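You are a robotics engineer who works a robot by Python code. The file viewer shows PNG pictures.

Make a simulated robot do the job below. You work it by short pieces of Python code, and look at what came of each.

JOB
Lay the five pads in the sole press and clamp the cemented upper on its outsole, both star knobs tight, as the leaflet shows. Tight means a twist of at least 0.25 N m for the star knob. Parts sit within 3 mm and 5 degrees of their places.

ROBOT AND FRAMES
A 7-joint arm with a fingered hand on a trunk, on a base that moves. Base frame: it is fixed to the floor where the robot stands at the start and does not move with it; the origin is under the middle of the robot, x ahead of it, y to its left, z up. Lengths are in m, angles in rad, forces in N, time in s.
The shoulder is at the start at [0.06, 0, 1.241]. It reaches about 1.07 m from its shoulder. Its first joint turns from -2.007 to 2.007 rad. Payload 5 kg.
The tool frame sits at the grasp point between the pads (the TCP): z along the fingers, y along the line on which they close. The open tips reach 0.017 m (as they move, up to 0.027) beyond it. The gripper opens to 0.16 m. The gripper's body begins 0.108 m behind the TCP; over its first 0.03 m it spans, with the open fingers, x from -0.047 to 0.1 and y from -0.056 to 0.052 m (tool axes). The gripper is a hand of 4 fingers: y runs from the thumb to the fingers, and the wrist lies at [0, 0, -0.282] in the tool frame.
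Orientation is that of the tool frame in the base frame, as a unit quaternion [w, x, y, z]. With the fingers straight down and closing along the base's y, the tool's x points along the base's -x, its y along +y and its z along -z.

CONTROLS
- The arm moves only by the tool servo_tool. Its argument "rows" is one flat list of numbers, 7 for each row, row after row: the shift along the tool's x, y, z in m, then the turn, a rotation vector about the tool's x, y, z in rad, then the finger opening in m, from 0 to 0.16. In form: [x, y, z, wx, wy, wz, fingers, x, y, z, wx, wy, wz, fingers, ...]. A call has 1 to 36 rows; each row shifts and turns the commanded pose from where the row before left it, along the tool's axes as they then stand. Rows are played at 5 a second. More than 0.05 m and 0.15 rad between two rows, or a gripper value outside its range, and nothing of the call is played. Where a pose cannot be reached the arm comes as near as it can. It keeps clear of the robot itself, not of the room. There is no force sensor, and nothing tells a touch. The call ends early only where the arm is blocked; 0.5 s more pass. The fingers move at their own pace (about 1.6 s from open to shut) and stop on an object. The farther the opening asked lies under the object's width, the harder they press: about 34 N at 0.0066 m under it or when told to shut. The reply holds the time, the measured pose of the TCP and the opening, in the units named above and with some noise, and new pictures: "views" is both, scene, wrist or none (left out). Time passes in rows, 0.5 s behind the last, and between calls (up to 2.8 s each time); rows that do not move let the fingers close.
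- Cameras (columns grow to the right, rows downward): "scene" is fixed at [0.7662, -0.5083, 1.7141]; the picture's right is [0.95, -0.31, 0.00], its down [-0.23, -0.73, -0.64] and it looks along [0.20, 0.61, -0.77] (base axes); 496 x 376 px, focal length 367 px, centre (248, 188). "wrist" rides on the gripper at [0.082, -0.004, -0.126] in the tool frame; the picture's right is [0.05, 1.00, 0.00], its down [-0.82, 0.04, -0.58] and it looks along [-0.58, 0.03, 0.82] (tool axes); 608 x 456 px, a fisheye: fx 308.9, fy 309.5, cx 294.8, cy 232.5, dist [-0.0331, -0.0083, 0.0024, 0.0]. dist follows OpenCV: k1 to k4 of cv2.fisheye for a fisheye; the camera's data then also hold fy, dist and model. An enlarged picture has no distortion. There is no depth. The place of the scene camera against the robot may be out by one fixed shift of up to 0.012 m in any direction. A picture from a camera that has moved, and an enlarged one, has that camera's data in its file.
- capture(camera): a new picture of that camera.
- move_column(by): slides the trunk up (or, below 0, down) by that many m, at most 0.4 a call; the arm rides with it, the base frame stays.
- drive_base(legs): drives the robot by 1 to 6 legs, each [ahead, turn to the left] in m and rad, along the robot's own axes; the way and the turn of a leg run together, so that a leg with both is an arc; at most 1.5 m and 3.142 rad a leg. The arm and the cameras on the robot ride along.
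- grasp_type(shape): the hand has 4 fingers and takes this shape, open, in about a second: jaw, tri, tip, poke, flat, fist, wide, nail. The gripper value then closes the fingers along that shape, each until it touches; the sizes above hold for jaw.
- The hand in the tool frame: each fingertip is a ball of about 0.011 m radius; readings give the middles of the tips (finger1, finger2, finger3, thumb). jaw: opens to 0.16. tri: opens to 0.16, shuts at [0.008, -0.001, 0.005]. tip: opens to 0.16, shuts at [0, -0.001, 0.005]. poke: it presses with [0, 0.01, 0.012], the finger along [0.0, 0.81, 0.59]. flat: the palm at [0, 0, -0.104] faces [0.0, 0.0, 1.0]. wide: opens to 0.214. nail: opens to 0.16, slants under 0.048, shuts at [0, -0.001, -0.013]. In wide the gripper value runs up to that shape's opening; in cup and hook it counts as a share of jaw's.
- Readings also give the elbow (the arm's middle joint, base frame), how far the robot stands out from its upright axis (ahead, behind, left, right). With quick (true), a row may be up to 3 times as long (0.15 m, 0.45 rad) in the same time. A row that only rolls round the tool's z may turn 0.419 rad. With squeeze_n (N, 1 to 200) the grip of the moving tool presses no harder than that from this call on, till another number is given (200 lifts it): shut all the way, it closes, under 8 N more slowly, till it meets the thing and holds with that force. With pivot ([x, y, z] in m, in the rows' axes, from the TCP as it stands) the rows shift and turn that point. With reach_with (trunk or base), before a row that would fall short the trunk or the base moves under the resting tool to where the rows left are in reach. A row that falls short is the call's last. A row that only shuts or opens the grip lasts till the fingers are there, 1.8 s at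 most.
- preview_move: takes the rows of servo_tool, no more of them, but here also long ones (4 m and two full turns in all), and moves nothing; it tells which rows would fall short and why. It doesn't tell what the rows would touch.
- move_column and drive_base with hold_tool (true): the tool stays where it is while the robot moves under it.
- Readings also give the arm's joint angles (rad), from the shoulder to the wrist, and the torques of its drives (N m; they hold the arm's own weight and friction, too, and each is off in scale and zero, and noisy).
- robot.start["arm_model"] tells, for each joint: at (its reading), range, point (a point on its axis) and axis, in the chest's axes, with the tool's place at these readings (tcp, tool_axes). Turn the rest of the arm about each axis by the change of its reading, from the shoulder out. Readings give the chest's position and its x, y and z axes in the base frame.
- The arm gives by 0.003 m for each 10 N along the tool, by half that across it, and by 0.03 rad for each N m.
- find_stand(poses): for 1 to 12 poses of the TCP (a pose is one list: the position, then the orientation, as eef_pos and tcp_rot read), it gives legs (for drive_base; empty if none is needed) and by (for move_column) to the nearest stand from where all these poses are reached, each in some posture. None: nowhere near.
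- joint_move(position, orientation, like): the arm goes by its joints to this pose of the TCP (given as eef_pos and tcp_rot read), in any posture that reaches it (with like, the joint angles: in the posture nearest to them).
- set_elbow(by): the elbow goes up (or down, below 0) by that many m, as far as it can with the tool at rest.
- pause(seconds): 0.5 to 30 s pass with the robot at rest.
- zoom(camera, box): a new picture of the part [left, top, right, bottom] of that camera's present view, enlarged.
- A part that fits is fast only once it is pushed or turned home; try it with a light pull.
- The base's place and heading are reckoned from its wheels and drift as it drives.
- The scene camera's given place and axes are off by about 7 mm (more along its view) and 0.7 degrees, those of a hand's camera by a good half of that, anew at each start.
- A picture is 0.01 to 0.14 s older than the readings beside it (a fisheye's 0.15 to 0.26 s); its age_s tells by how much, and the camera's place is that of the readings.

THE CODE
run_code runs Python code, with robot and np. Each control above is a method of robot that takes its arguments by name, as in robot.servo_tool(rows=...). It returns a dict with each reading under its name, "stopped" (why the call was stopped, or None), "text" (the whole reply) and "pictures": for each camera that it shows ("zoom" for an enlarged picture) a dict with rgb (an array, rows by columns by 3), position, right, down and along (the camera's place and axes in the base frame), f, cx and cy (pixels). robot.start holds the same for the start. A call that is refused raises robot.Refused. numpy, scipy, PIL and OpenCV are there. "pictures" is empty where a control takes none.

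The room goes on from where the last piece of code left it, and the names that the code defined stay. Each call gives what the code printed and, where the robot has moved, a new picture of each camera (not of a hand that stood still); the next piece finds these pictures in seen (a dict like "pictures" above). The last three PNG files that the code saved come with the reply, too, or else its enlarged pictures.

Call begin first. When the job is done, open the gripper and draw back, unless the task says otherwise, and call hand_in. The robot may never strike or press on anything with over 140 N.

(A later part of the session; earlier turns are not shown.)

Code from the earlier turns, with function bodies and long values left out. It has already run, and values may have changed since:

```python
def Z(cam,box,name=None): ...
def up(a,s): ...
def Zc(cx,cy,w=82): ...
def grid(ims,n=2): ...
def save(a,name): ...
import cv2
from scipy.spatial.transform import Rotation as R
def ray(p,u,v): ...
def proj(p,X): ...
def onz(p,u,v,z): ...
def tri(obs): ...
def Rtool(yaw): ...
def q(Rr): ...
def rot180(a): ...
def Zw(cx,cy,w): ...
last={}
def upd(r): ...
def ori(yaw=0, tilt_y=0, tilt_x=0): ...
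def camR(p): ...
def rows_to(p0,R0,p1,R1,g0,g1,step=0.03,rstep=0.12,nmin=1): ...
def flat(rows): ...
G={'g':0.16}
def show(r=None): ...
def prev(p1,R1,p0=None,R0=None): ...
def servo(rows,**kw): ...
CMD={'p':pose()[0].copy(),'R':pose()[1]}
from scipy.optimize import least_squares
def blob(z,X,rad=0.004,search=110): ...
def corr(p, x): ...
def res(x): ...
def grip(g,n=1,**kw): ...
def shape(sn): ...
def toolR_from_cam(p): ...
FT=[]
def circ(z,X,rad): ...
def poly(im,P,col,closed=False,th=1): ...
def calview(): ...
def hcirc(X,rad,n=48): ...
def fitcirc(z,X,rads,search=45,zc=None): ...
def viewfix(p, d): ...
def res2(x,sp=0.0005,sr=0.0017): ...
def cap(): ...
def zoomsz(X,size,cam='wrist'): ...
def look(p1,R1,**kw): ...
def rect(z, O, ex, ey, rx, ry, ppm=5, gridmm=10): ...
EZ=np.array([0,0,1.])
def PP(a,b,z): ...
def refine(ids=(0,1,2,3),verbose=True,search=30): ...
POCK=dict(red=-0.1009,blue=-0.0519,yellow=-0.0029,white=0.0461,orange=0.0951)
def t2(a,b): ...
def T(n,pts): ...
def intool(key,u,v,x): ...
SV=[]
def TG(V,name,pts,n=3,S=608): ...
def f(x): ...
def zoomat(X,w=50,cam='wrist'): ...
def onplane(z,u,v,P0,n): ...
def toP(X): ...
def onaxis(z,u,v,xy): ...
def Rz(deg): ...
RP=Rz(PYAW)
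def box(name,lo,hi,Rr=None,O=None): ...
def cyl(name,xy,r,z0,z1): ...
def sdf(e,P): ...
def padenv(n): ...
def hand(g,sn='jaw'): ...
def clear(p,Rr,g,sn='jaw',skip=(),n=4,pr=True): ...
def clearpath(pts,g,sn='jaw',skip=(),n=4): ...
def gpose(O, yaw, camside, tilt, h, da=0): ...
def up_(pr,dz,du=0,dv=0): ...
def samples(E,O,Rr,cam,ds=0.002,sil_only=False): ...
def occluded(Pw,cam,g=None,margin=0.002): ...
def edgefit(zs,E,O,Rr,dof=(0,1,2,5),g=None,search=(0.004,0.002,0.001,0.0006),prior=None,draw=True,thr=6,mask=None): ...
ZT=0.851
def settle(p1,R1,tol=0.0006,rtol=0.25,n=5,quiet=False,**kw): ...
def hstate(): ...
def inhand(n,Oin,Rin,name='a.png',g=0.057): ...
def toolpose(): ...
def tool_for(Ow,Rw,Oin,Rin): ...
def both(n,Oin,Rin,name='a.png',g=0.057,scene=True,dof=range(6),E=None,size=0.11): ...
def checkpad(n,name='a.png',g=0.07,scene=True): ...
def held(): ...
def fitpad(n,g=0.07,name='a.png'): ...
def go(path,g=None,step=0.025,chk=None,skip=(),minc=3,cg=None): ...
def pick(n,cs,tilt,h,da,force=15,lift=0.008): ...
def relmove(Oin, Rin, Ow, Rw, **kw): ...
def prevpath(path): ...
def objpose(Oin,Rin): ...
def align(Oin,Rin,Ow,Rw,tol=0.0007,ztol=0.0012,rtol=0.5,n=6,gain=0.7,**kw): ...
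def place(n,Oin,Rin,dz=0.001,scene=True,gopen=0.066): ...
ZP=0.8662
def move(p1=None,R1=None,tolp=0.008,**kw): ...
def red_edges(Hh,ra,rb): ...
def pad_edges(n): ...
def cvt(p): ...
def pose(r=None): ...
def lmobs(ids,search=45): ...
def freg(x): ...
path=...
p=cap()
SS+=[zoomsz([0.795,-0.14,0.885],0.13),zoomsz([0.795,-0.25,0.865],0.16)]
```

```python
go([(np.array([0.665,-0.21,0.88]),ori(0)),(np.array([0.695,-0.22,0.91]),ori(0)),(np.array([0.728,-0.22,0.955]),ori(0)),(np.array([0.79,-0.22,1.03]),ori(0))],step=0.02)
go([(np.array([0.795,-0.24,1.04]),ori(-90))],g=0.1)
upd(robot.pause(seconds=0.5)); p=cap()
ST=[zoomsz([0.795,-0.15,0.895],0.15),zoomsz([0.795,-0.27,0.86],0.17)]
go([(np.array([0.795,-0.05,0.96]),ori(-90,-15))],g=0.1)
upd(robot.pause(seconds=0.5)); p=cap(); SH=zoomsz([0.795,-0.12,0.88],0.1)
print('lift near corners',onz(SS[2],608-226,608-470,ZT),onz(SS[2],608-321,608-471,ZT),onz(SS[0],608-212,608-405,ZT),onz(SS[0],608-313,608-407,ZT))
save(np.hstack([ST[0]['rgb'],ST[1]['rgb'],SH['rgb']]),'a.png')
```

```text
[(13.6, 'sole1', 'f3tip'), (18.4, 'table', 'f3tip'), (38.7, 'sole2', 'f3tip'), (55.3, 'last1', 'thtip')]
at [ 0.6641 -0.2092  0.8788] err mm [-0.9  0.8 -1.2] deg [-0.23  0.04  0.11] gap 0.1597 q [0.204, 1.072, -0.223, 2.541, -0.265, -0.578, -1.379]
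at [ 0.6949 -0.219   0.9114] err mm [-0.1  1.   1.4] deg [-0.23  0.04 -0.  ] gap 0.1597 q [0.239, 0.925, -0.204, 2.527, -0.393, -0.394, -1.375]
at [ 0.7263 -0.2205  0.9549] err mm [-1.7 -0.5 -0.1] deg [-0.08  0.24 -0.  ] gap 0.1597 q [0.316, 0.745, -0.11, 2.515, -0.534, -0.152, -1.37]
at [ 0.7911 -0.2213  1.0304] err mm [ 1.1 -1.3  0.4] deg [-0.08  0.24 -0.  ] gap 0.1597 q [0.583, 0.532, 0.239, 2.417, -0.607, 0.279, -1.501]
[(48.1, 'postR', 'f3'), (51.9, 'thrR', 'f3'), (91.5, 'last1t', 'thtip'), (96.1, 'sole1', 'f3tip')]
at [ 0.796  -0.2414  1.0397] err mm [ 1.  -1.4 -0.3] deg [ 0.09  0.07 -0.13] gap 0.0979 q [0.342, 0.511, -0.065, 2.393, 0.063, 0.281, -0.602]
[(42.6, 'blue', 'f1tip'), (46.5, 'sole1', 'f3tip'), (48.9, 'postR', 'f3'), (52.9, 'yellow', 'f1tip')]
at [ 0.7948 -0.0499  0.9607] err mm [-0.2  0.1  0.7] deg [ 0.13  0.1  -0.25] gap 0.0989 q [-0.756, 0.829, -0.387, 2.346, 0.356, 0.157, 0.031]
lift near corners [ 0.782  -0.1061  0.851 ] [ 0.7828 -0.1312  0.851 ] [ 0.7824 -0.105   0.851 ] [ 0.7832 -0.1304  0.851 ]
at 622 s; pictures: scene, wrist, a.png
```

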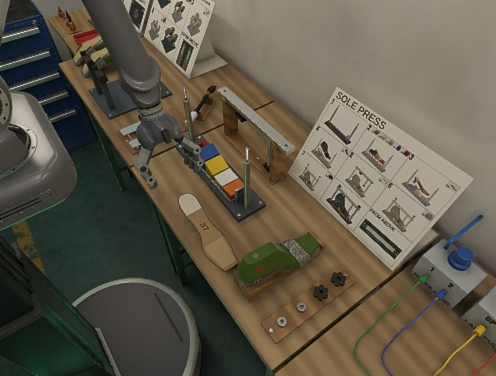

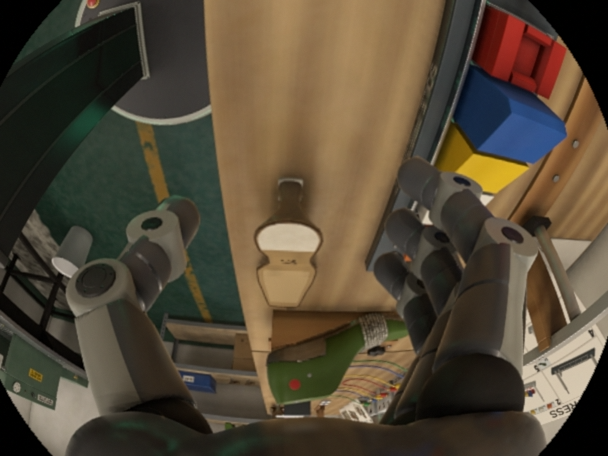

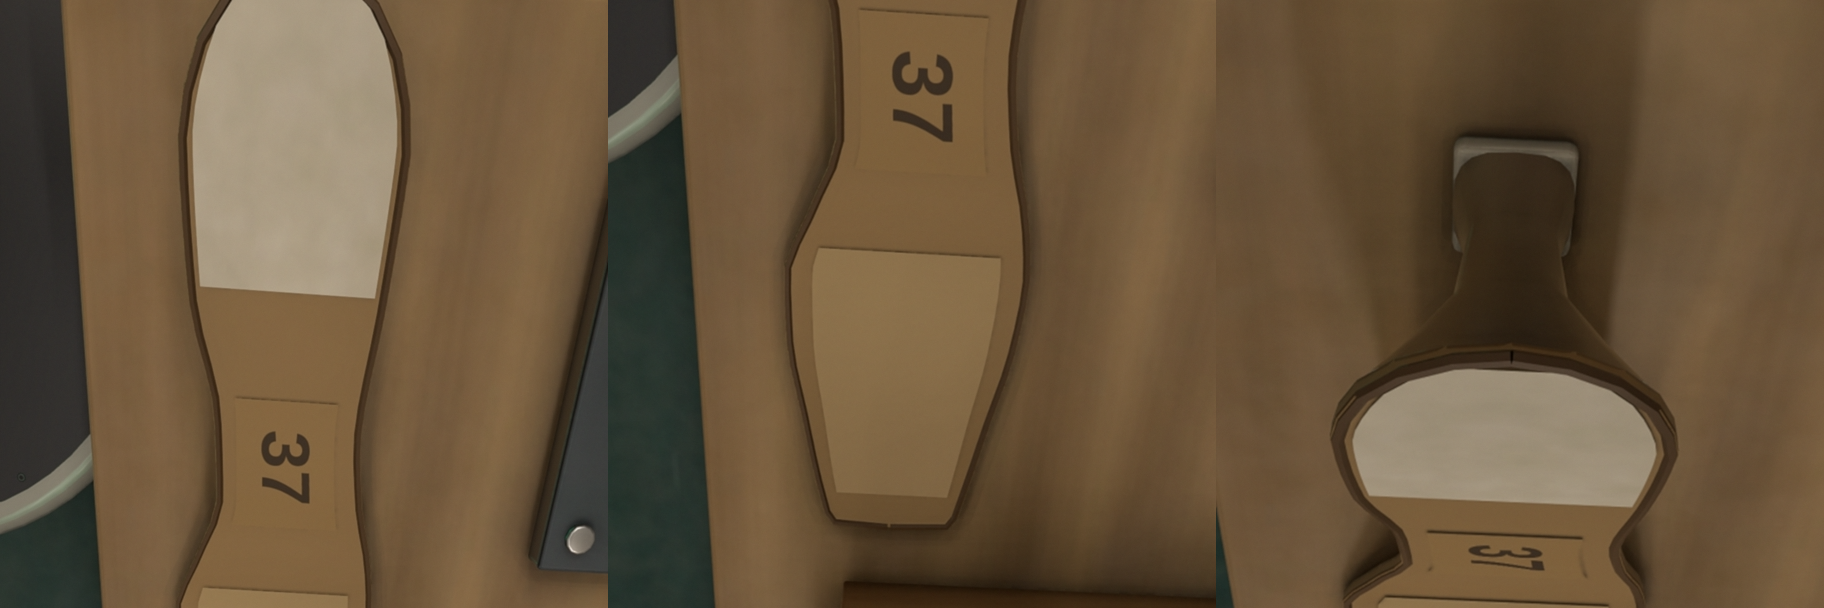

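```python
print('lift rear corners',onz(SH,1454-1216,139,ZT+0.0005),onz(SH,1578-1216,142,ZT+0.0005),'front',onz(SH,1452-1216,249,ZT+0.004),onz(SH,1571-1216,254,ZT+0.004))
def t3(name,obs):
    X,e=tri(obs); print(name,X,(e*1000).round(1)); return X
r6=lambda z,u,v:(z,608-u,608-v)
w1=t3('white -u',[(ST[0],200,287),(SH,1369-1216,495),r6(SS[0],354,369),r6(SS[2],375,289)])
w2=t3('white +u',[(ST[0],375,298),(SH,1634-1216,507),r6(SS[0],394,192)])
f1=t3('fill -u',[(ST[1],819-608,248),r6(SS[1],799-608,383),r6(SS[3],820-608,424)])
f2=t3('fill +u',[(ST[1],1001-608,258),r6(SS[1],801-608,219),r6(SS[3],806-608,361)])
f3=t3('fill toe -u',[(ST[1],836-608,492),r6(SS[1],1095-608,376)])
f4=t3('fill toe +u',[(ST[1],947-608,498),r6(SS[1],1077-608,259)])
tn=t3('toe notch',[(ST[1],889-608,526),r6(SS[1],1130-608,316)])
l1=t3('label heel -u',[(ST[0],236,397),(SH,1428-1216,532),r6(SS[0],492,365)])
l2=t3('label heel +u',[(ST[0],339,403),(SH,1584-1216,538),r6(SS[0],509,250)])
print('heel seam',onplane(SH,1512-1216,360,[0.7935,0,0],[1,0,0]) if 0 else '')
def ztop(v):
    return np.interp(-v,[0.09,0.153,0.245,0.262,0.28,0.34],[0.9215,0.8975,0.8595,0.8565,0.856,0.862])
us=np.arange(0.745,0.845,0.0002); vs=np.arange(-0.08,-0.35,-0.0002)
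Vg,Ug=np.meshgrid(vs,us[::-1]); P=np.stack([Ug.ravel(),Vg.ravel(),ztop(Vg.ravel())],1)
out=[]
for z in (ST[0],ST[1],SV[4]):
    uv=(proj(z,P)-.5).astype(np.float32); im=cv2.remap(z['rgb'],uv[:,0].reshape(Ug.shape),uv[:,1].reshape(Ug.shape),cv2.INTER_CUBIC)
    im=np.clip(255*(im/255.)**0.7,0,255).astype(np.uint8); ov=im.copy()
    for v in range(80,351,10): cv2.line(ov,((v-80)*5,0),((v-80)*5,500),(0,255,255)); cv2.putText(im,str(-v),((v-80)*5+2,11),0,.36,(255,255,0))
    for u in range(750,845,10): cv2.line(ov,(0,(845-u)*5),(1400,(845-u)*5),(0,255,255)); cv2.putText(im,str(u),(2,(845-u)*5-2),0,.36,(255,255,0))
    out.append(cv2.addWeighted(im,.75,ov,.25,0))
save(np.vstack(out),'a.png')
```

```text
lift rear corners [ 0.7821 -0.1071  0.8515] [ 0.8039 -0.1065  0.8515] front [ 0.7821 -0.1305  0.855 ] [ 0.8043 -0.1304  0.855 ]
white -u [ 0.7691 -0.1531  0.8964] [1.  0.5 0.8 0.1]
white +u [ 0.8167 -0.1532  0.8967] [1.1 0.6 0.7]
fill -u [ 0.7663 -0.2442  0.8597] [0.8 0.7 1.5]
fill +u [ 0.8206 -0.2454  0.8583] [0.5 0.7 0.4]
fill toe -u [ 0.7719 -0.3264  0.8612] [0.3 0.3]
fill toe +u [ 0.8097 -0.3269  0.8611] [0.3 0.3]
toe notch [ 0.7904 -0.3385  0.8624] [0.5 0.5]
label heel -u [ 0.7787 -0.18    0.8846] [0.7 0.5 0.3]
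label heel +u [ 0.8098 -0.18    0.8847] [0.7 0.4 0.5]
heel seam
at 622 s; pictures: a.png
```

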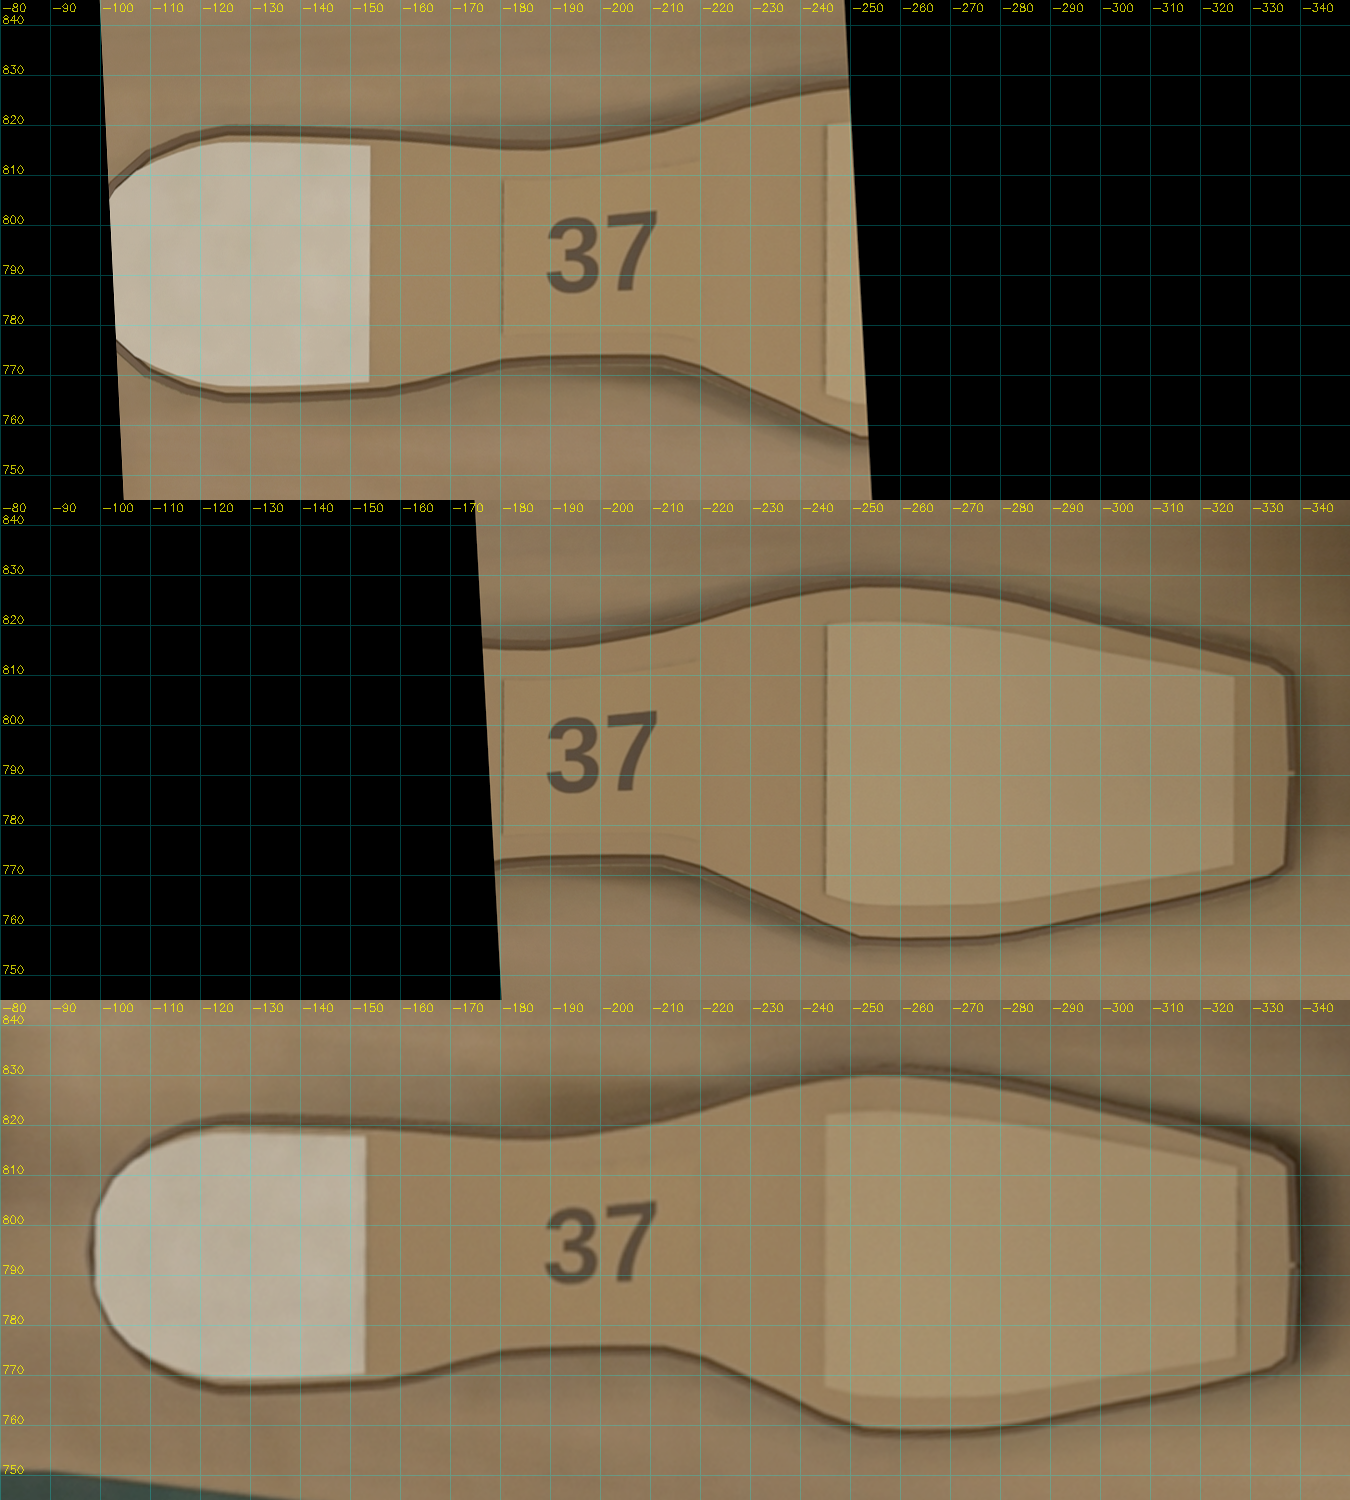

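```python
SO=np.array([0.7930,-0.1187,ZT]); SR=Rz(-90.3)
def ztop(v): return np.interp(-v,[0.09,0.153,0.18,0.245,0.255,0.265,0.285,0.3265,0.34],[0.920,0.896,0.8845,0.8587,0.8565,0.8558,0.8565,0.8605,0.862])
def trace(z,v,u0,u1):
    us=np.linspace(u0,u1,161); P=np.stack([us,us*0+v,ztop(us*0+v)],1); uv=(proj(z,P)-.5).astype(np.float32)
    g=cv2.remap(cv2.GaussianBlur(z['rgb'].astype(np.float32).mean(2),(0,0),0.8),uv[None,:,0],uv[None,:,1],cv2.INTER_LINEAR)[0]
    d=g[6:]-g[:-6]; return us[3+d.argmin()]
vsl=np.arange(-0.114,-0.331,-0.003)
hi=np.interp(-vsl,[.11,.125,.155,.185,.21,.23,.25,.28,.333],[.814,.818,.817,.815,.8185,.824,.8278,.825,.812]); lo=np.interp(-vsl,[.11,.125,.155,.18,.21,.22,.25,.275,.333],[.772,.7668,.7675,.7735,.774,.772,.758,.758,.770])
SP_=[];SN_=[]
for est,sg in ((hi,1),(lo,-1)):
    U=np.array([trace(ST[0] if v>-0.21 else ST[1],v,e-sg*0.0012,e+sg*0.002) for v,e in zip(vsl,est)])
    P=np.stack([U,vsl,ztop(vsl)],1); T_=np.gradient(P,axis=0); N=np.cross(T_,EZ)*sg; N/=np.linalg.norm(N,axis=1)[:,None]
    SP_+=list(P); SN_+=list(N)
for u in np.arange(0.772,0.814,0.002): SP_.append([u,-0.1537,0.8964]); SN_.append([0,0.93,0.36])
for u in np.arange(0.775,0.808,0.002): SP_.append([u,-0.3372+0.03*abs(u-0.7905)-0.0004,0.8618]); SN_.append([0,1,0])
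SOLE=(SR.inv().apply(np.array(SP_)-SO),SR.inv().apply(np.array(SN_)))
def signedfit(zs,MODEL,O,Rr,dof=range(6),g=None,search=(0.003,0.0015,0.001),prior=None,thr=5,vis=None):
    O=np.array(O,float); O0,R0=O.copy(),Rr; Pm,Nm=MODEL[:2]; dof=list(dof)
    ims=[cv2.GaussianBlur(z['rgb'].astype(np.float32).mean(2),(0,0),0.8) for z in zs]
    prior=np.array(prior if prior is not None else [.003]*3+[.04]*3)
    for sr in search:
        M=[]
        for z,im in zip(zs,ims):
            Pw=O+Rr.apply(Pm); keep=~occluded(Pw,z['position'],g)
            if vis is not None: keep&=vis(z,Pw,Rr)
            Tm=MODEL[2] if len(MODEL)>2 else np.cross(Nm,[0,0,1.])
            uv=proj(z,Pw); t_=proj(z,Pw+Rr.apply(Tm)*0.001)-uv; t_/=np.linalg.norm(t_,axis=1)[:,None]; N=np.stack([-t_[:,1],t_[:,0]],1)
            N*=np.sign(((proj(z,Pw+Rr.apply(Nm)*0.001)-uv)*N).sum(1))[:,None]
            dep=(Pw-z['position'])@z['along']; keep&=dep>0.02; ppm=z['f']/np.median(dep[keep]) if keep.any() else 1000; rr=max(3,int(sr*ppm)); ss=np.arange(-rr-1,rr+1.5,0.5)
            H,W=im.shape; keep&=(uv[:,0]>rr+4)&(uv[:,0]<W-rr-4)&(uv[:,1]>rr+4)&(uv[:,1]<H-rr-4)
            prof=0
            for off in (-1.5,0,1.5):
                Q=(uv+off*t_)[:,None,:]+N[:,None,:]*ss[None,:,None]-0.5
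                prof=prof+cv2.remap(im,Q[...,0].astype(np.float32),Q[...,1].astype(np.float32),cv2.INTER_LINEAR)/3
            gr=prof[:,4:]-prof[:,:-4]; s_=ss[2:-2]
            j=(gr*(1-0.3*np.abs(s_)/rr)).argmax(1); keep&=gr[np.arange(len(j)),j]>thr
            M.append((z,Pm[keep],(uv+N*s_[j][:,None])[keep],N[keep],ppm))
        def mk(x):
            d=np.zeros(6); d[dof]=x; return O+d[:3],R.from_rotvec(d[3:])*Rr
        def f(x):
            o,r_=mk(x); out=[((proj(z,o+r_.apply(Pp))-uv)*N).sum(1)/ppm/0.0003 for z,Pp,uv,N,ppm in M if len(Pp)]
            return np.r_[np.concatenate(out),np.r_[o-O0,(r_*R0.inv()).as_rotvec()]/prior]
        s=least_squares(f,np.zeros(len(dof)),loss='cauchy',f_scale=max(1,sr/0.0003/4),x_scale=0.001); O,Rr=mk(s.x)
    e=np.abs(s.fun[:-6])*0.3; out=[]
    for z,Pp,uv,N,ppm in M:
        im=np.clip(255*(z['rgb']/255.)**0.75,0,255).astype(np.uint8)
        for u,v in uv: cv2.circle(im,(int(u),int(v)),1,(255,0,255),-1)
        for u,v in proj(z,O+Rr.apply(Pm)): 
            if abs(u)<5000 and abs(v)<5000: cv2.circle(im,(int(u),int(v)),0,(0,255,0),-1)
        out.append(im)
    print('fit',O,'ypr',Rr.as_euler('ZYX',degrees=True).round(2),'n',[len(m[1]) for m in M],'median mm',np.median(e).round(2),'inl',(e<0.4).mean().round(2))
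    return O,Rr,out
def hcat(ims,h=700): return np.hstack([cv2.resize(im,(int(im.shape[1]*h/im.shape[0]),h),interpolation=cv2.INTER_CUBIC) for im in ims])
for zz in (ST,[SH],SS[:2],[SV[4]]): signedfit(zz,SOLE,SO,SR,dof=(0,1,2,5))
go([(np.array([0.80,0.02,1.05]),ori(-20)),(np.array([0.80,0.02,1.05]),ori(50))])
zsn=[zoomsz(SO+SR.apply([0.1,0,0.02]),0.22,'scene')]
O,Rr,ims=signedfit(zsn,SOLE,SO,SR,dof=(0,1,5)); save(up(ims[0],2),'a.png')
Rg=ori(89.7,-17); ga=(np.array([0.7928,-0.130,0.9018])-Rg.apply([0,0,0.005]),Rg)
print(ga[0]); clearpath([up_(ga,0.1),ga],0.07,'tri',skip=['sole1','sole2','sole3'])
SOf=PP(POCK['red'],0,ZP+0.022); gb=(SOf+(RP*SR.inv()).apply(ga[0]-SO),RP*SR.inv()*Rg); clearpath([up_(gb,0.06),gb],0.052,'tri',n=6)
prevpath([up_(ga,0.1),ga,up_(ga,0.08),up_(ga,0.08,0,0.17),up_(gb,0.04),gb])
```

```text
fit [ 0.793  -0.1188  0.8507] ypr [-90.29   0.     0.  ] n [112, 118] median mm 0.01 inl 1.0
fit [ 0.7939 -0.1171  0.8515] ypr [-90.24   0.     0.  ] n [107] median mm 0.13 inl 0.79
fit [ 0.7939 -0.1182  0.8528] ypr [-90.88   0.     0.  ] n [82, 110] median mm 0.01 inl 0.97
fit [ 0.795  -0.1198  0.8546] ypr [-90.1   0.    0. ] n [184] median mm 0.02 inl 0.96
[(42.7, 'blue', 'f1tip'), (46.6, 'sole1', 'f3tip'), (53.1, 'yellow', 'f1tip'), (69.8, 'postL', 'f3')]
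at [0.8007 0.0207 1.0484] err mm [ 0.7  0.7 -1.6] deg [-0.04 -0.11 -0.13] gap 0.0989 q [-0.29, 0.476, 0.07, 2.41, -0.206, 0.295, -0.822]
at [0.8003 0.0198 1.0496] err mm [ 0.3 -0.2 -0.4] deg [ 0.14 -0.08  0.13] gap 0.0989 q [-0.031, 0.497, 0.342, 2.412, -0.661, 0.346, -1.655]
fit [ 0.7943 -0.1199  0.851 ] ypr [-90.57   0.     0.  ] n [184] median mm 0.24 inl 0.76
[ 0.7928 -0.1315  0.9066]
[(30.1, 'table', 'f1tip'), (45.9, 'plate', 'thtip'), (51.3, 'stop', 'th'), (53.4, 'orange', 'th')]
[(-2.4, 'blue', 'f1tip'), (25.8, 'red', 'f1tip'), (30.2, 'yellow', 'f1tip'), (40.8, 'heelblk', 'th'), (42.3, 'rail-', 'f1tip'), (42.8, 'bar', 'th')]
['every row is in reach']
at 627 s; pictures: scene, wrist, a.png
```

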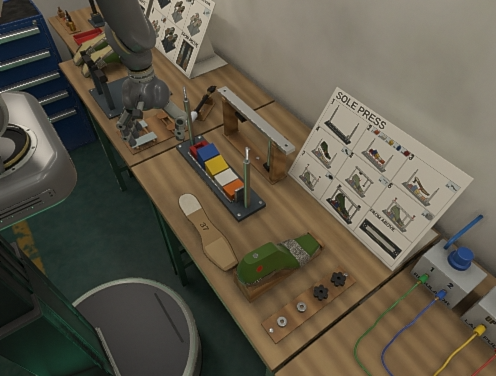

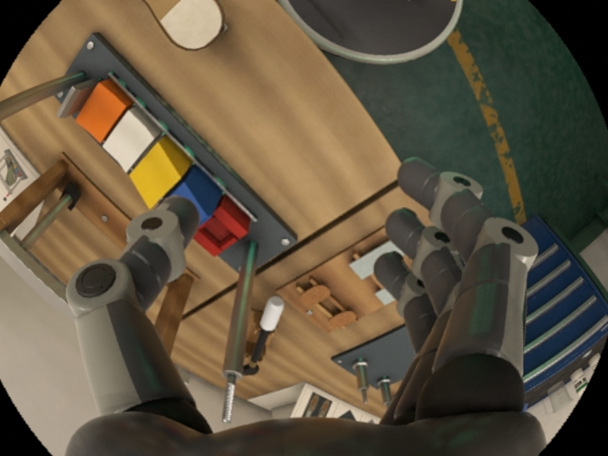

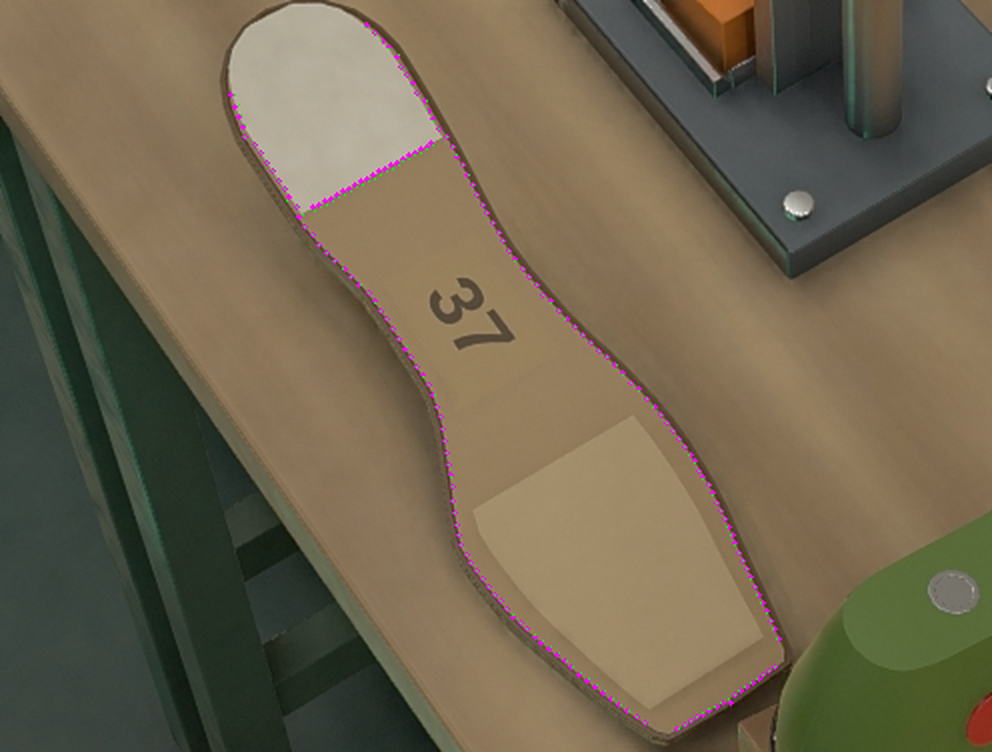

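```python
shape('tri'); grip(0.075)
go([up_(ga,0.12,0,0.05),up_(ga,0.04)],skip=())
upd(robot.pause(seconds=0.5)); tp,Rt=toolpose()
def solefit(O,Rr,dof=range(6),name='a.png',g=0.055,scene=True,**kw):
    zs=[zoomsz(O+Rr.apply([0.035,0,0.04]),0.15)]
    if scene: zs.append(zoomsz(O+Rr.apply([0.12,0,0.02]),0.2,'scene'))
    O,Rr,ims=signedfit(zs,SOLE,O,Rr,dof=dof,g=g,**kw); save(hcat(ims),name); return O,Rr
O,Rr=solefit(SO,SR,dof=(0,1,2,5),g=0.075,scene=False)
```

```text
[(14.7, 'sole1', 'f1tip'), (31.5, 'sole2', 'f1tip'), (67.2, 'postR', 'th'), (67.2, 'sole3', 'f1tip')]
at [ 0.7936 -0.0803  1.026 ] err mm [ 0.8  1.2 -0.5] deg [-0.08 -0.14 -0.16] gap 0.0742 q [0.929, 0.757, 0.768, 2.452, -0.948, 0.328, -2.667]
at [ 0.7928 -0.1317  0.9453] err mm [ 0.  -0.3 -1.2] deg [-0.06 -0.13 -0.22] gap 0.0742 q [0.86, 0.93, 0.515, 2.34, -1.079, 0.199, -2.663]
fit [ 0.7933 -0.1183  0.8513] ypr [-90.22   0.     0.  ] n [102] median mm 0.01 inl 0.99
at 634 s; pictures: scene, wrist, a.png
```

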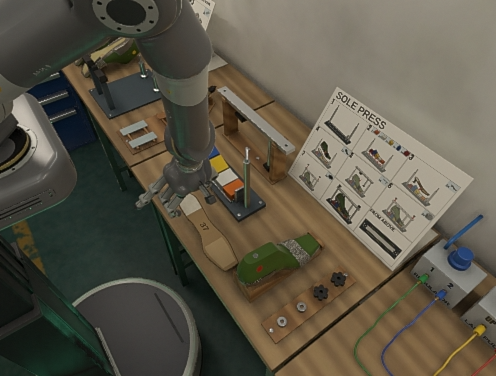

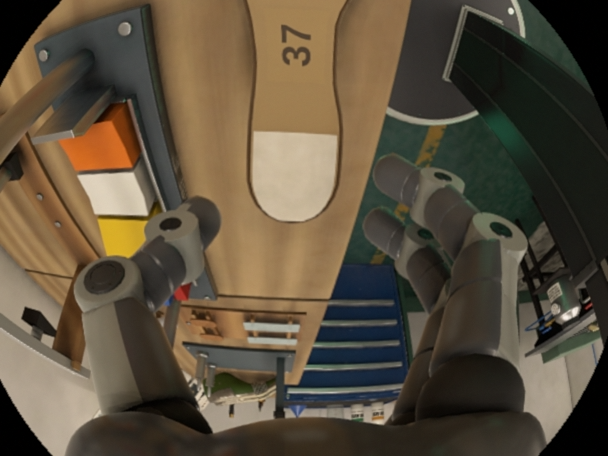

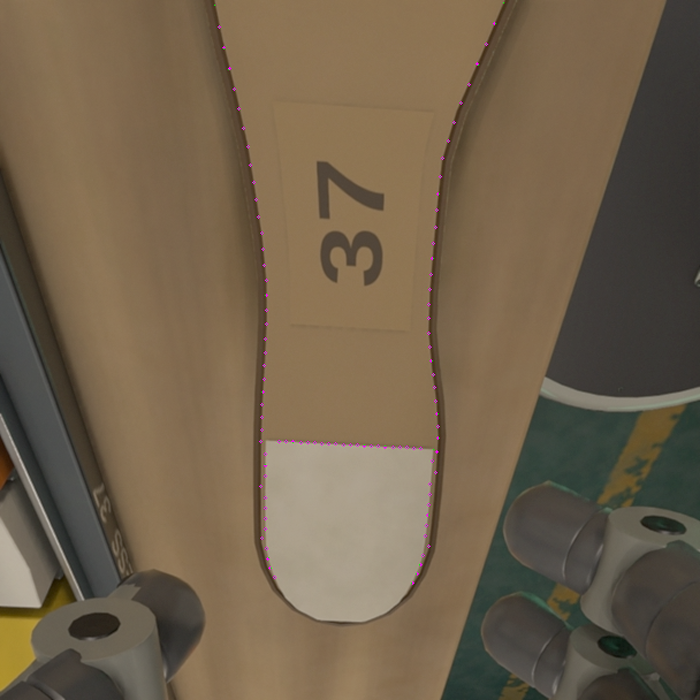

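```python
for z,tp_,Rt_,fts in FT: print(Rt_.inv().apply(z['position']-tp_)*1000)
p=cvt(robot.capture(camera='wrist')['pictures']['wrist']); print('now',toolR_from_cam(p).inv().apply(p['position']-pose()[0])*1000)
CAMOFF=np.mean([Rt_.inv().apply(z['position']-tp_) for z,tp_,Rt_,fts in FT[:3]],0)
def alignT(p1,R1,**kw): align(np.zeros(3),R.identity(),np.array(p1),R1,**kw)
SO1,SR1=O.copy(),Rr
ga=(np.array([SO1[0]-0.0002,SO1[1]-0.0113,SO1[2]+0.0508])-Rg.apply([0,0,0.005]),Rg)
move(*up_(ga,0.012),step=0.01); move(*ga,step=0.004); alignT(*ga,ztol=0.0006)
grip(0.064); upd(robot.pause(seconds=0.6)); tp,Rt=toolpose()
O,Rr=solefit(SO1,SR1,g=0.064,scene=False); hstate()
for f in np.array(last['fingertips'])[[0,1,3]]: print(Rr.inv().apply(tp+Rt.apply(f)-O)*1000)
```

```text
[  82.2853   -6.6629 -127.0855]
[  82.2904   -6.6632 -127.0821]
[  82.2825   -6.6554 -127.0876]
[  82.2901   -6.6695 -127.082 ]
now [  79.2074   -3.5891 -126.8174]
at [ 0.7935 -0.1302  0.9197] err mm [0.4 0.9 0.8] deg [-0.08 -0.14 -0.16] gap 0.0742 q [0.775, 0.981, 0.421, 2.306, -1.1, 0.115, -2.602]
at [ 0.7924 -0.1324  0.9072] err mm [-0.7 -1.4  0.3] deg [-0.08 -0.14 -0.16] gap 0.0742 q [0.74, 1.004, 0.38, 2.288, -1.103, 0.08, -2.581]
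aligned 2 mm [-0.2  0.5 -0.2] deg [0.17 0.24 0.32]
fit [ 0.7935 -0.1179  0.8525] ypr [-90.22   1.16  -0.07] n [102] median mm 0.01 inl 0.99
gap 0.064 tips [[0.0301, 0.0429, 0.0058], [0.0005, 0.0418, 0.0058], [-0.0308, 0.1216, -0.0127], [0.0003, -0.0442, 0.0042]] tq [0.13, -25.08, 5.77, -0.98, -0.06, -0.45, -0.11]
[ 38.7256 -43.3856  40.8389]
[ 10.2683 -42.3813  48.9963]
[10.1574 43.6232 50.3433]
at 640 s; pictures: scene, wrist, a.png
```

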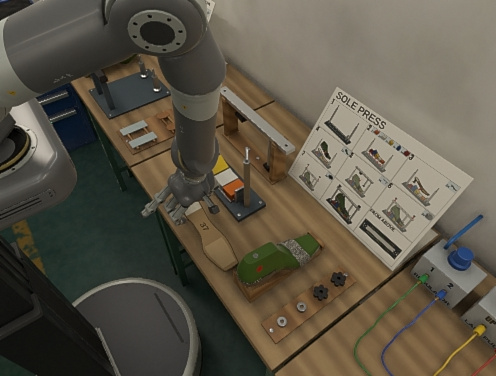

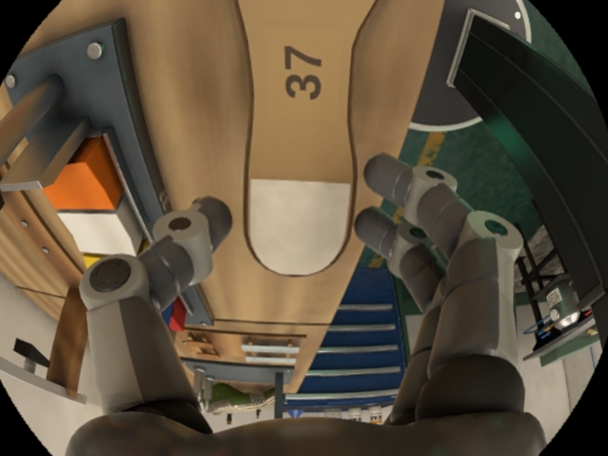

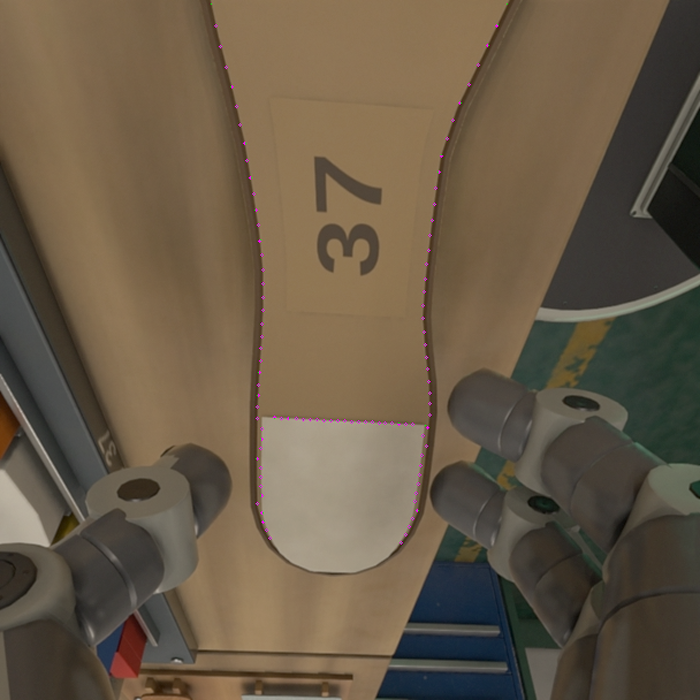

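```python
def tipcheck(name='a.png'):
    upd(robot.pause(seconds=0.5)); tp,Rt=toolpose(); ims=[]
    for j,rad in ((3,0.0125),(1,0.011),(0,0.011)):
        c=tp+Rt.apply(last['fingertips'][j]); z=zoomsz(c,0.04); im=np.clip(255*(z['rgb']/255.)**0.7,0,255).astype(np.uint8)
        poly(im,circ(z,c,rad),(0,255,0)); ims.append(im); print(j,last['fingertips'][j],'px/mm',z['f']/((c-z['position'])@z['along'])/1000)
    save(np.hstack(ims),name)
tipcheck()
```

```text
3 [0.0003, -0.0442, 0.0042] px/mm 14.248905931697191
1 [0.0005, 0.0418, 0.0058] px/mm 14.004250350275884
0 [0.0301, 0.0429, 0.0058] px/mm 13.587020074479751
at 641 s; pictures: scene, wrist, a.png
```

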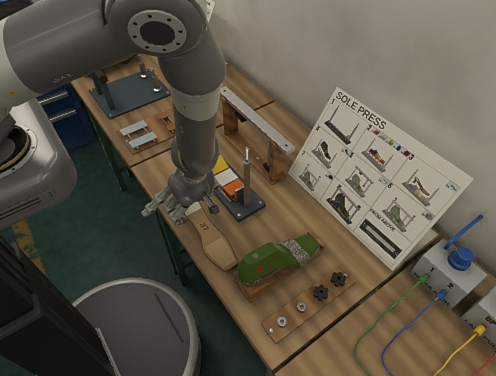

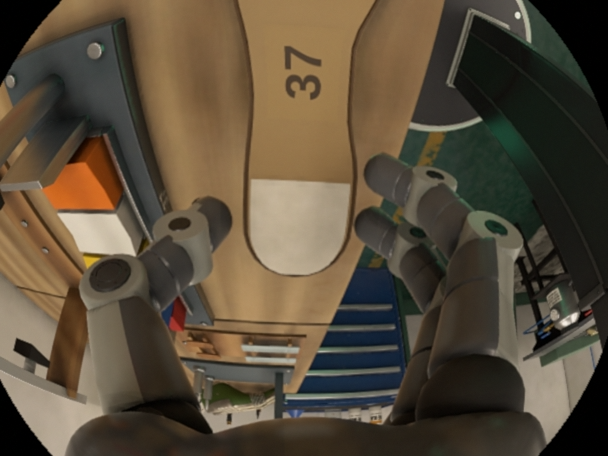

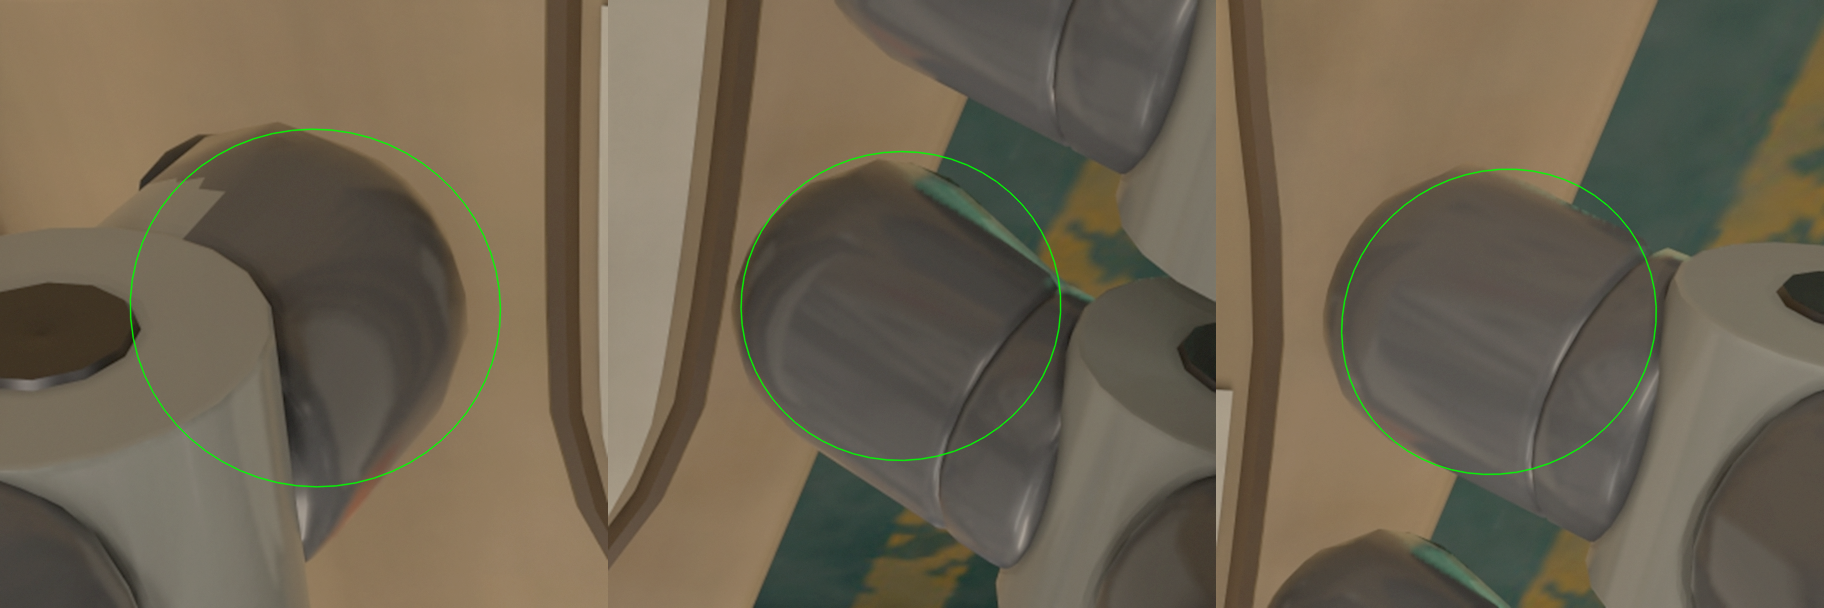

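```python
CAMOFF=np.array([0.082,-0.0055,-0.127])
move(CMD['p']+[-0.0015,0,0.0003],sync=0,hold=2)
tp,Rt=toolpose(); Oin,Rin=Rt.inv().apply(SO1-tp),Rt.inv()*SR1
grip(0.0,squeeze_n=20); upd(robot.pause(seconds=2.5)); hstate()
def solein(Oin,Rin,**kw):
    upd(robot.pause(seconds=0.5)); tp,Rt=toolpose()
    O,Rr=solefit(tp+Rt.apply(Oin),Rt*Rin,**kw)
    O2,R2=Rt.inv().apply(O-tp),Rt.inv()*Rr
    print('moved mm',((O2-Oin)*1000).round(1),'deg',np.degrees((R2*Rin.inv()).as_rotvec()).round(2)); return O2,R2
Oin,Rin=solein(Oin,Rin,name='b.png')
move(CMD['p']+[0,0,0.012],step=0.003,sync=0)
Oin,Rin=solein(Oin,Rin,search=(0.006,0.003,0.0015,0.001)); hstate()
```

```text
at [ 0.7945 -0.1326  0.9081] err mm [ 0.7 -0.2  0.5] deg [0.24 0.26 0.09] gap 0.064 q [0.78, 1.018, 0.421, 2.276, -1.115, 0.131, -2.618]
gap 0.0509 tips [[0.0305, 0.0365, 0.0067], [-0.0004, 0.0371, 0.0058], [-0.0296, 0.0979, 0.0041], [-0.0005, -0.0369, 0.004]] tq [0.0, -25.39, 6.08, -1.03, -0.09, -0.47, -0.26]
fit [ 0.7948 -0.1197  0.8536] ypr [-89.19   0.65   1.71] n [100, 162] median mm 0.14 inl 0.89
moved mm [ 0.7 -1.5 -2.8] deg [ 1.37 -0.65 -1.58]
at [ 0.7944 -0.133   0.9205] err mm [ 0.6 -0.6  0.9] deg [0.24 0.23 0.25] gap 0.0505 q [0.817, 0.997, 0.461, 2.293, -1.112, 0.168, -2.639]
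fit [ 0.7961 -0.1136  0.866 ] ypr [-88.6    6.2    2.58] n [103, 164] median mm 0.13 inl 0.9
moved mm [-5.5  0.   1.3] deg [ 0.51 -5.62 -0.77]
gap 0.0505 tips [[0.0305, 0.0365, 0.0067], [-0.0004, 0.0371, 0.0058], [-0.0296, 0.0979, 0.0041], [-0.0005, -0.0369, 0.004]] tq [-0.22, -24.72, 6.81, -0.83, -0.04, -0.49, -0.14]
at 647 s; pictures: scene, wrist, b.png, a.png
```

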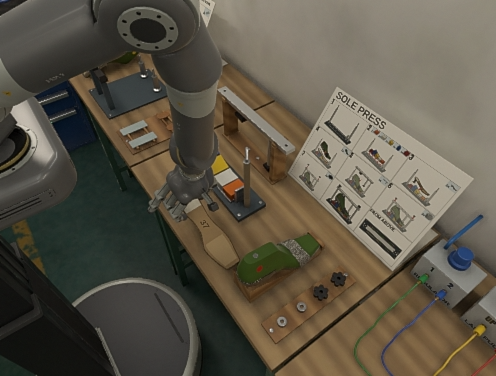

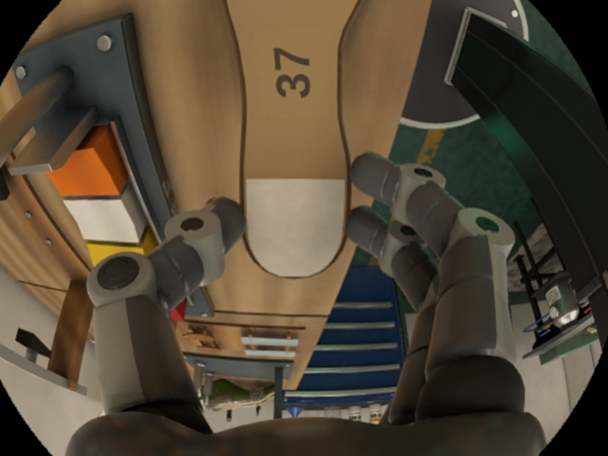

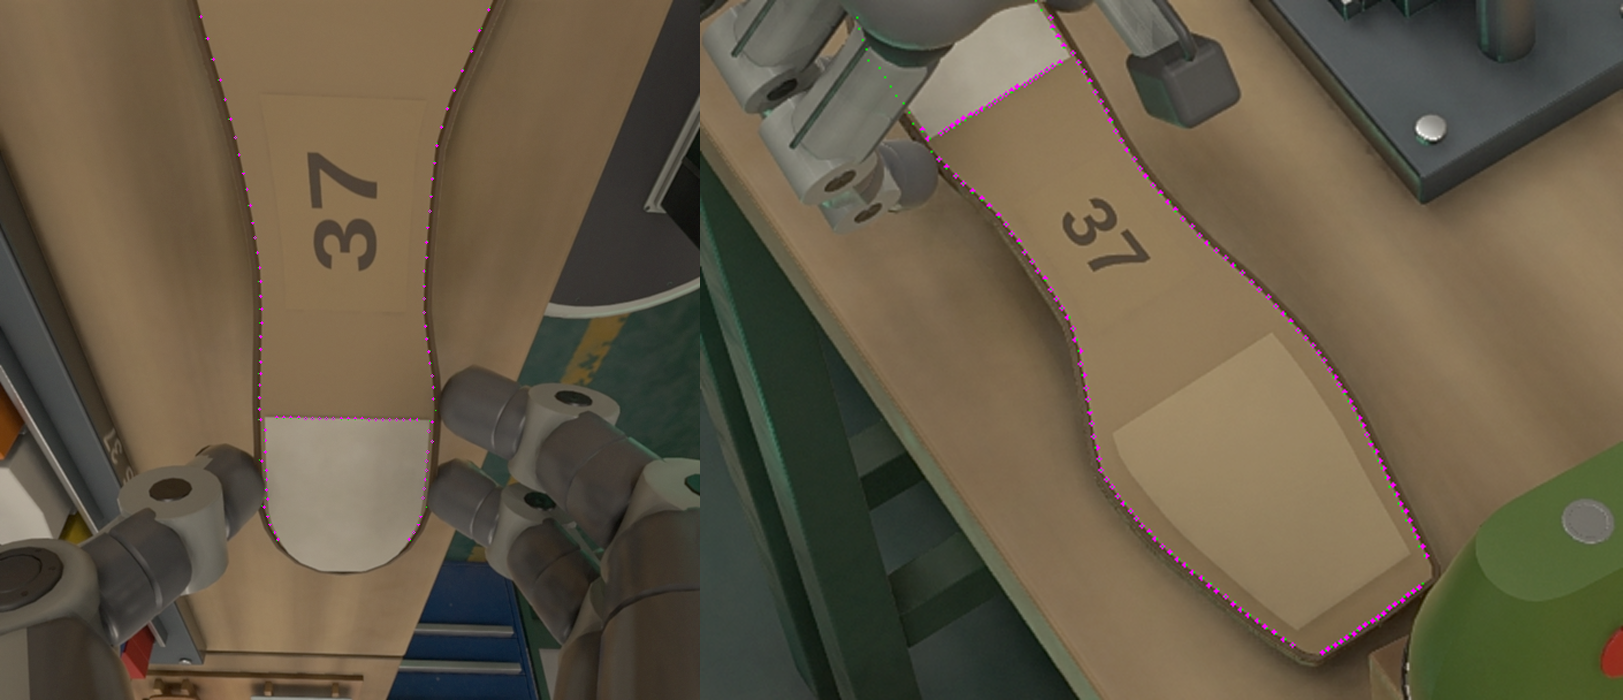

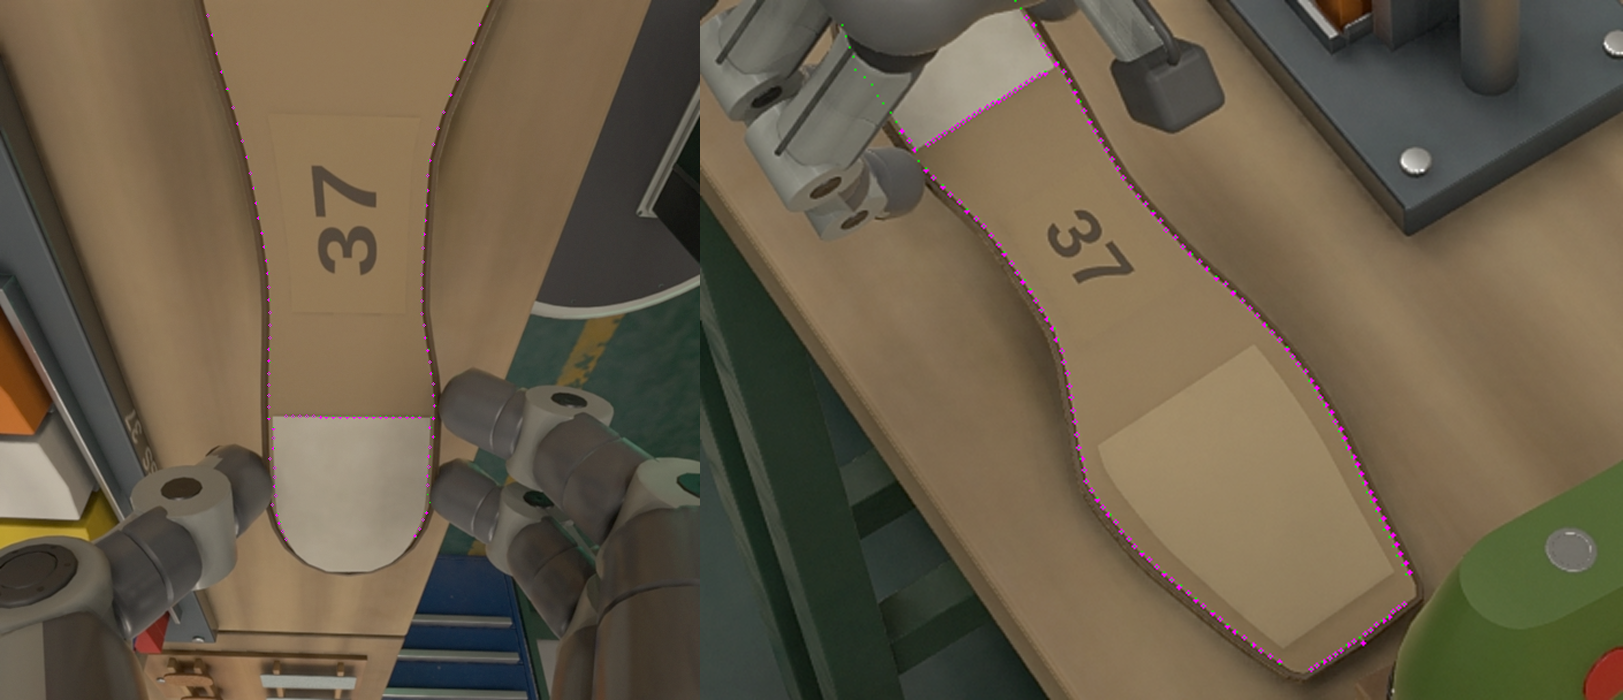

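```python
move(CMD['p']+[0,0,-0.0135],step=0.003,sync=0,hold=2)
Oin,Rin=solein(Oin,Rin,search=(0.006,0.003,0.0015,0.001),name='b.png')
grip(0.075); upd(robot.pause(seconds=1.5))
move(CMD['p']+[0,0,0.04],step=0.01)
upd(robot.pause(seconds=0.5)); toolpose()
SO1,SR1=solefit(SO1+[0.001,0,0],Rz(-89.2),dof=(0,1,5),g=0.075,search=(0.006,0.003,0.0015,0.001))
```

```text
at [ 0.7939 -0.1319  0.9074] err mm [0.1 0.5 1.3] deg [0.11 0.42 0.28] gap 0.0508 q [0.777, 1.016, 0.419, 2.278, -1.119, 0.131, -2.611]
fit [ 0.7957 -0.1177  0.8526] ypr [-88.52   1.33   2.66] n [101, 163] median mm 0.02 inl 0.91
moved mm [ 4.1 -0.5  0.4] deg [ 0.34  4.73 -0.08]
at [ 0.7941 -0.1321  0.9467] err mm [0.3 0.2 0.6] deg [0.08 0.26 0.26] gap 0.0743 q [0.895, 0.948, 0.548, 2.328, -1.096, 0.244, -2.69]
fit [ 0.794  -0.1197  0.8513] ypr [-88.26   0.     0.  ] n [101, 172] median mm 0.25 inl 0.71
at 654 s; pictures: scene, wrist, b.png, a.png
```

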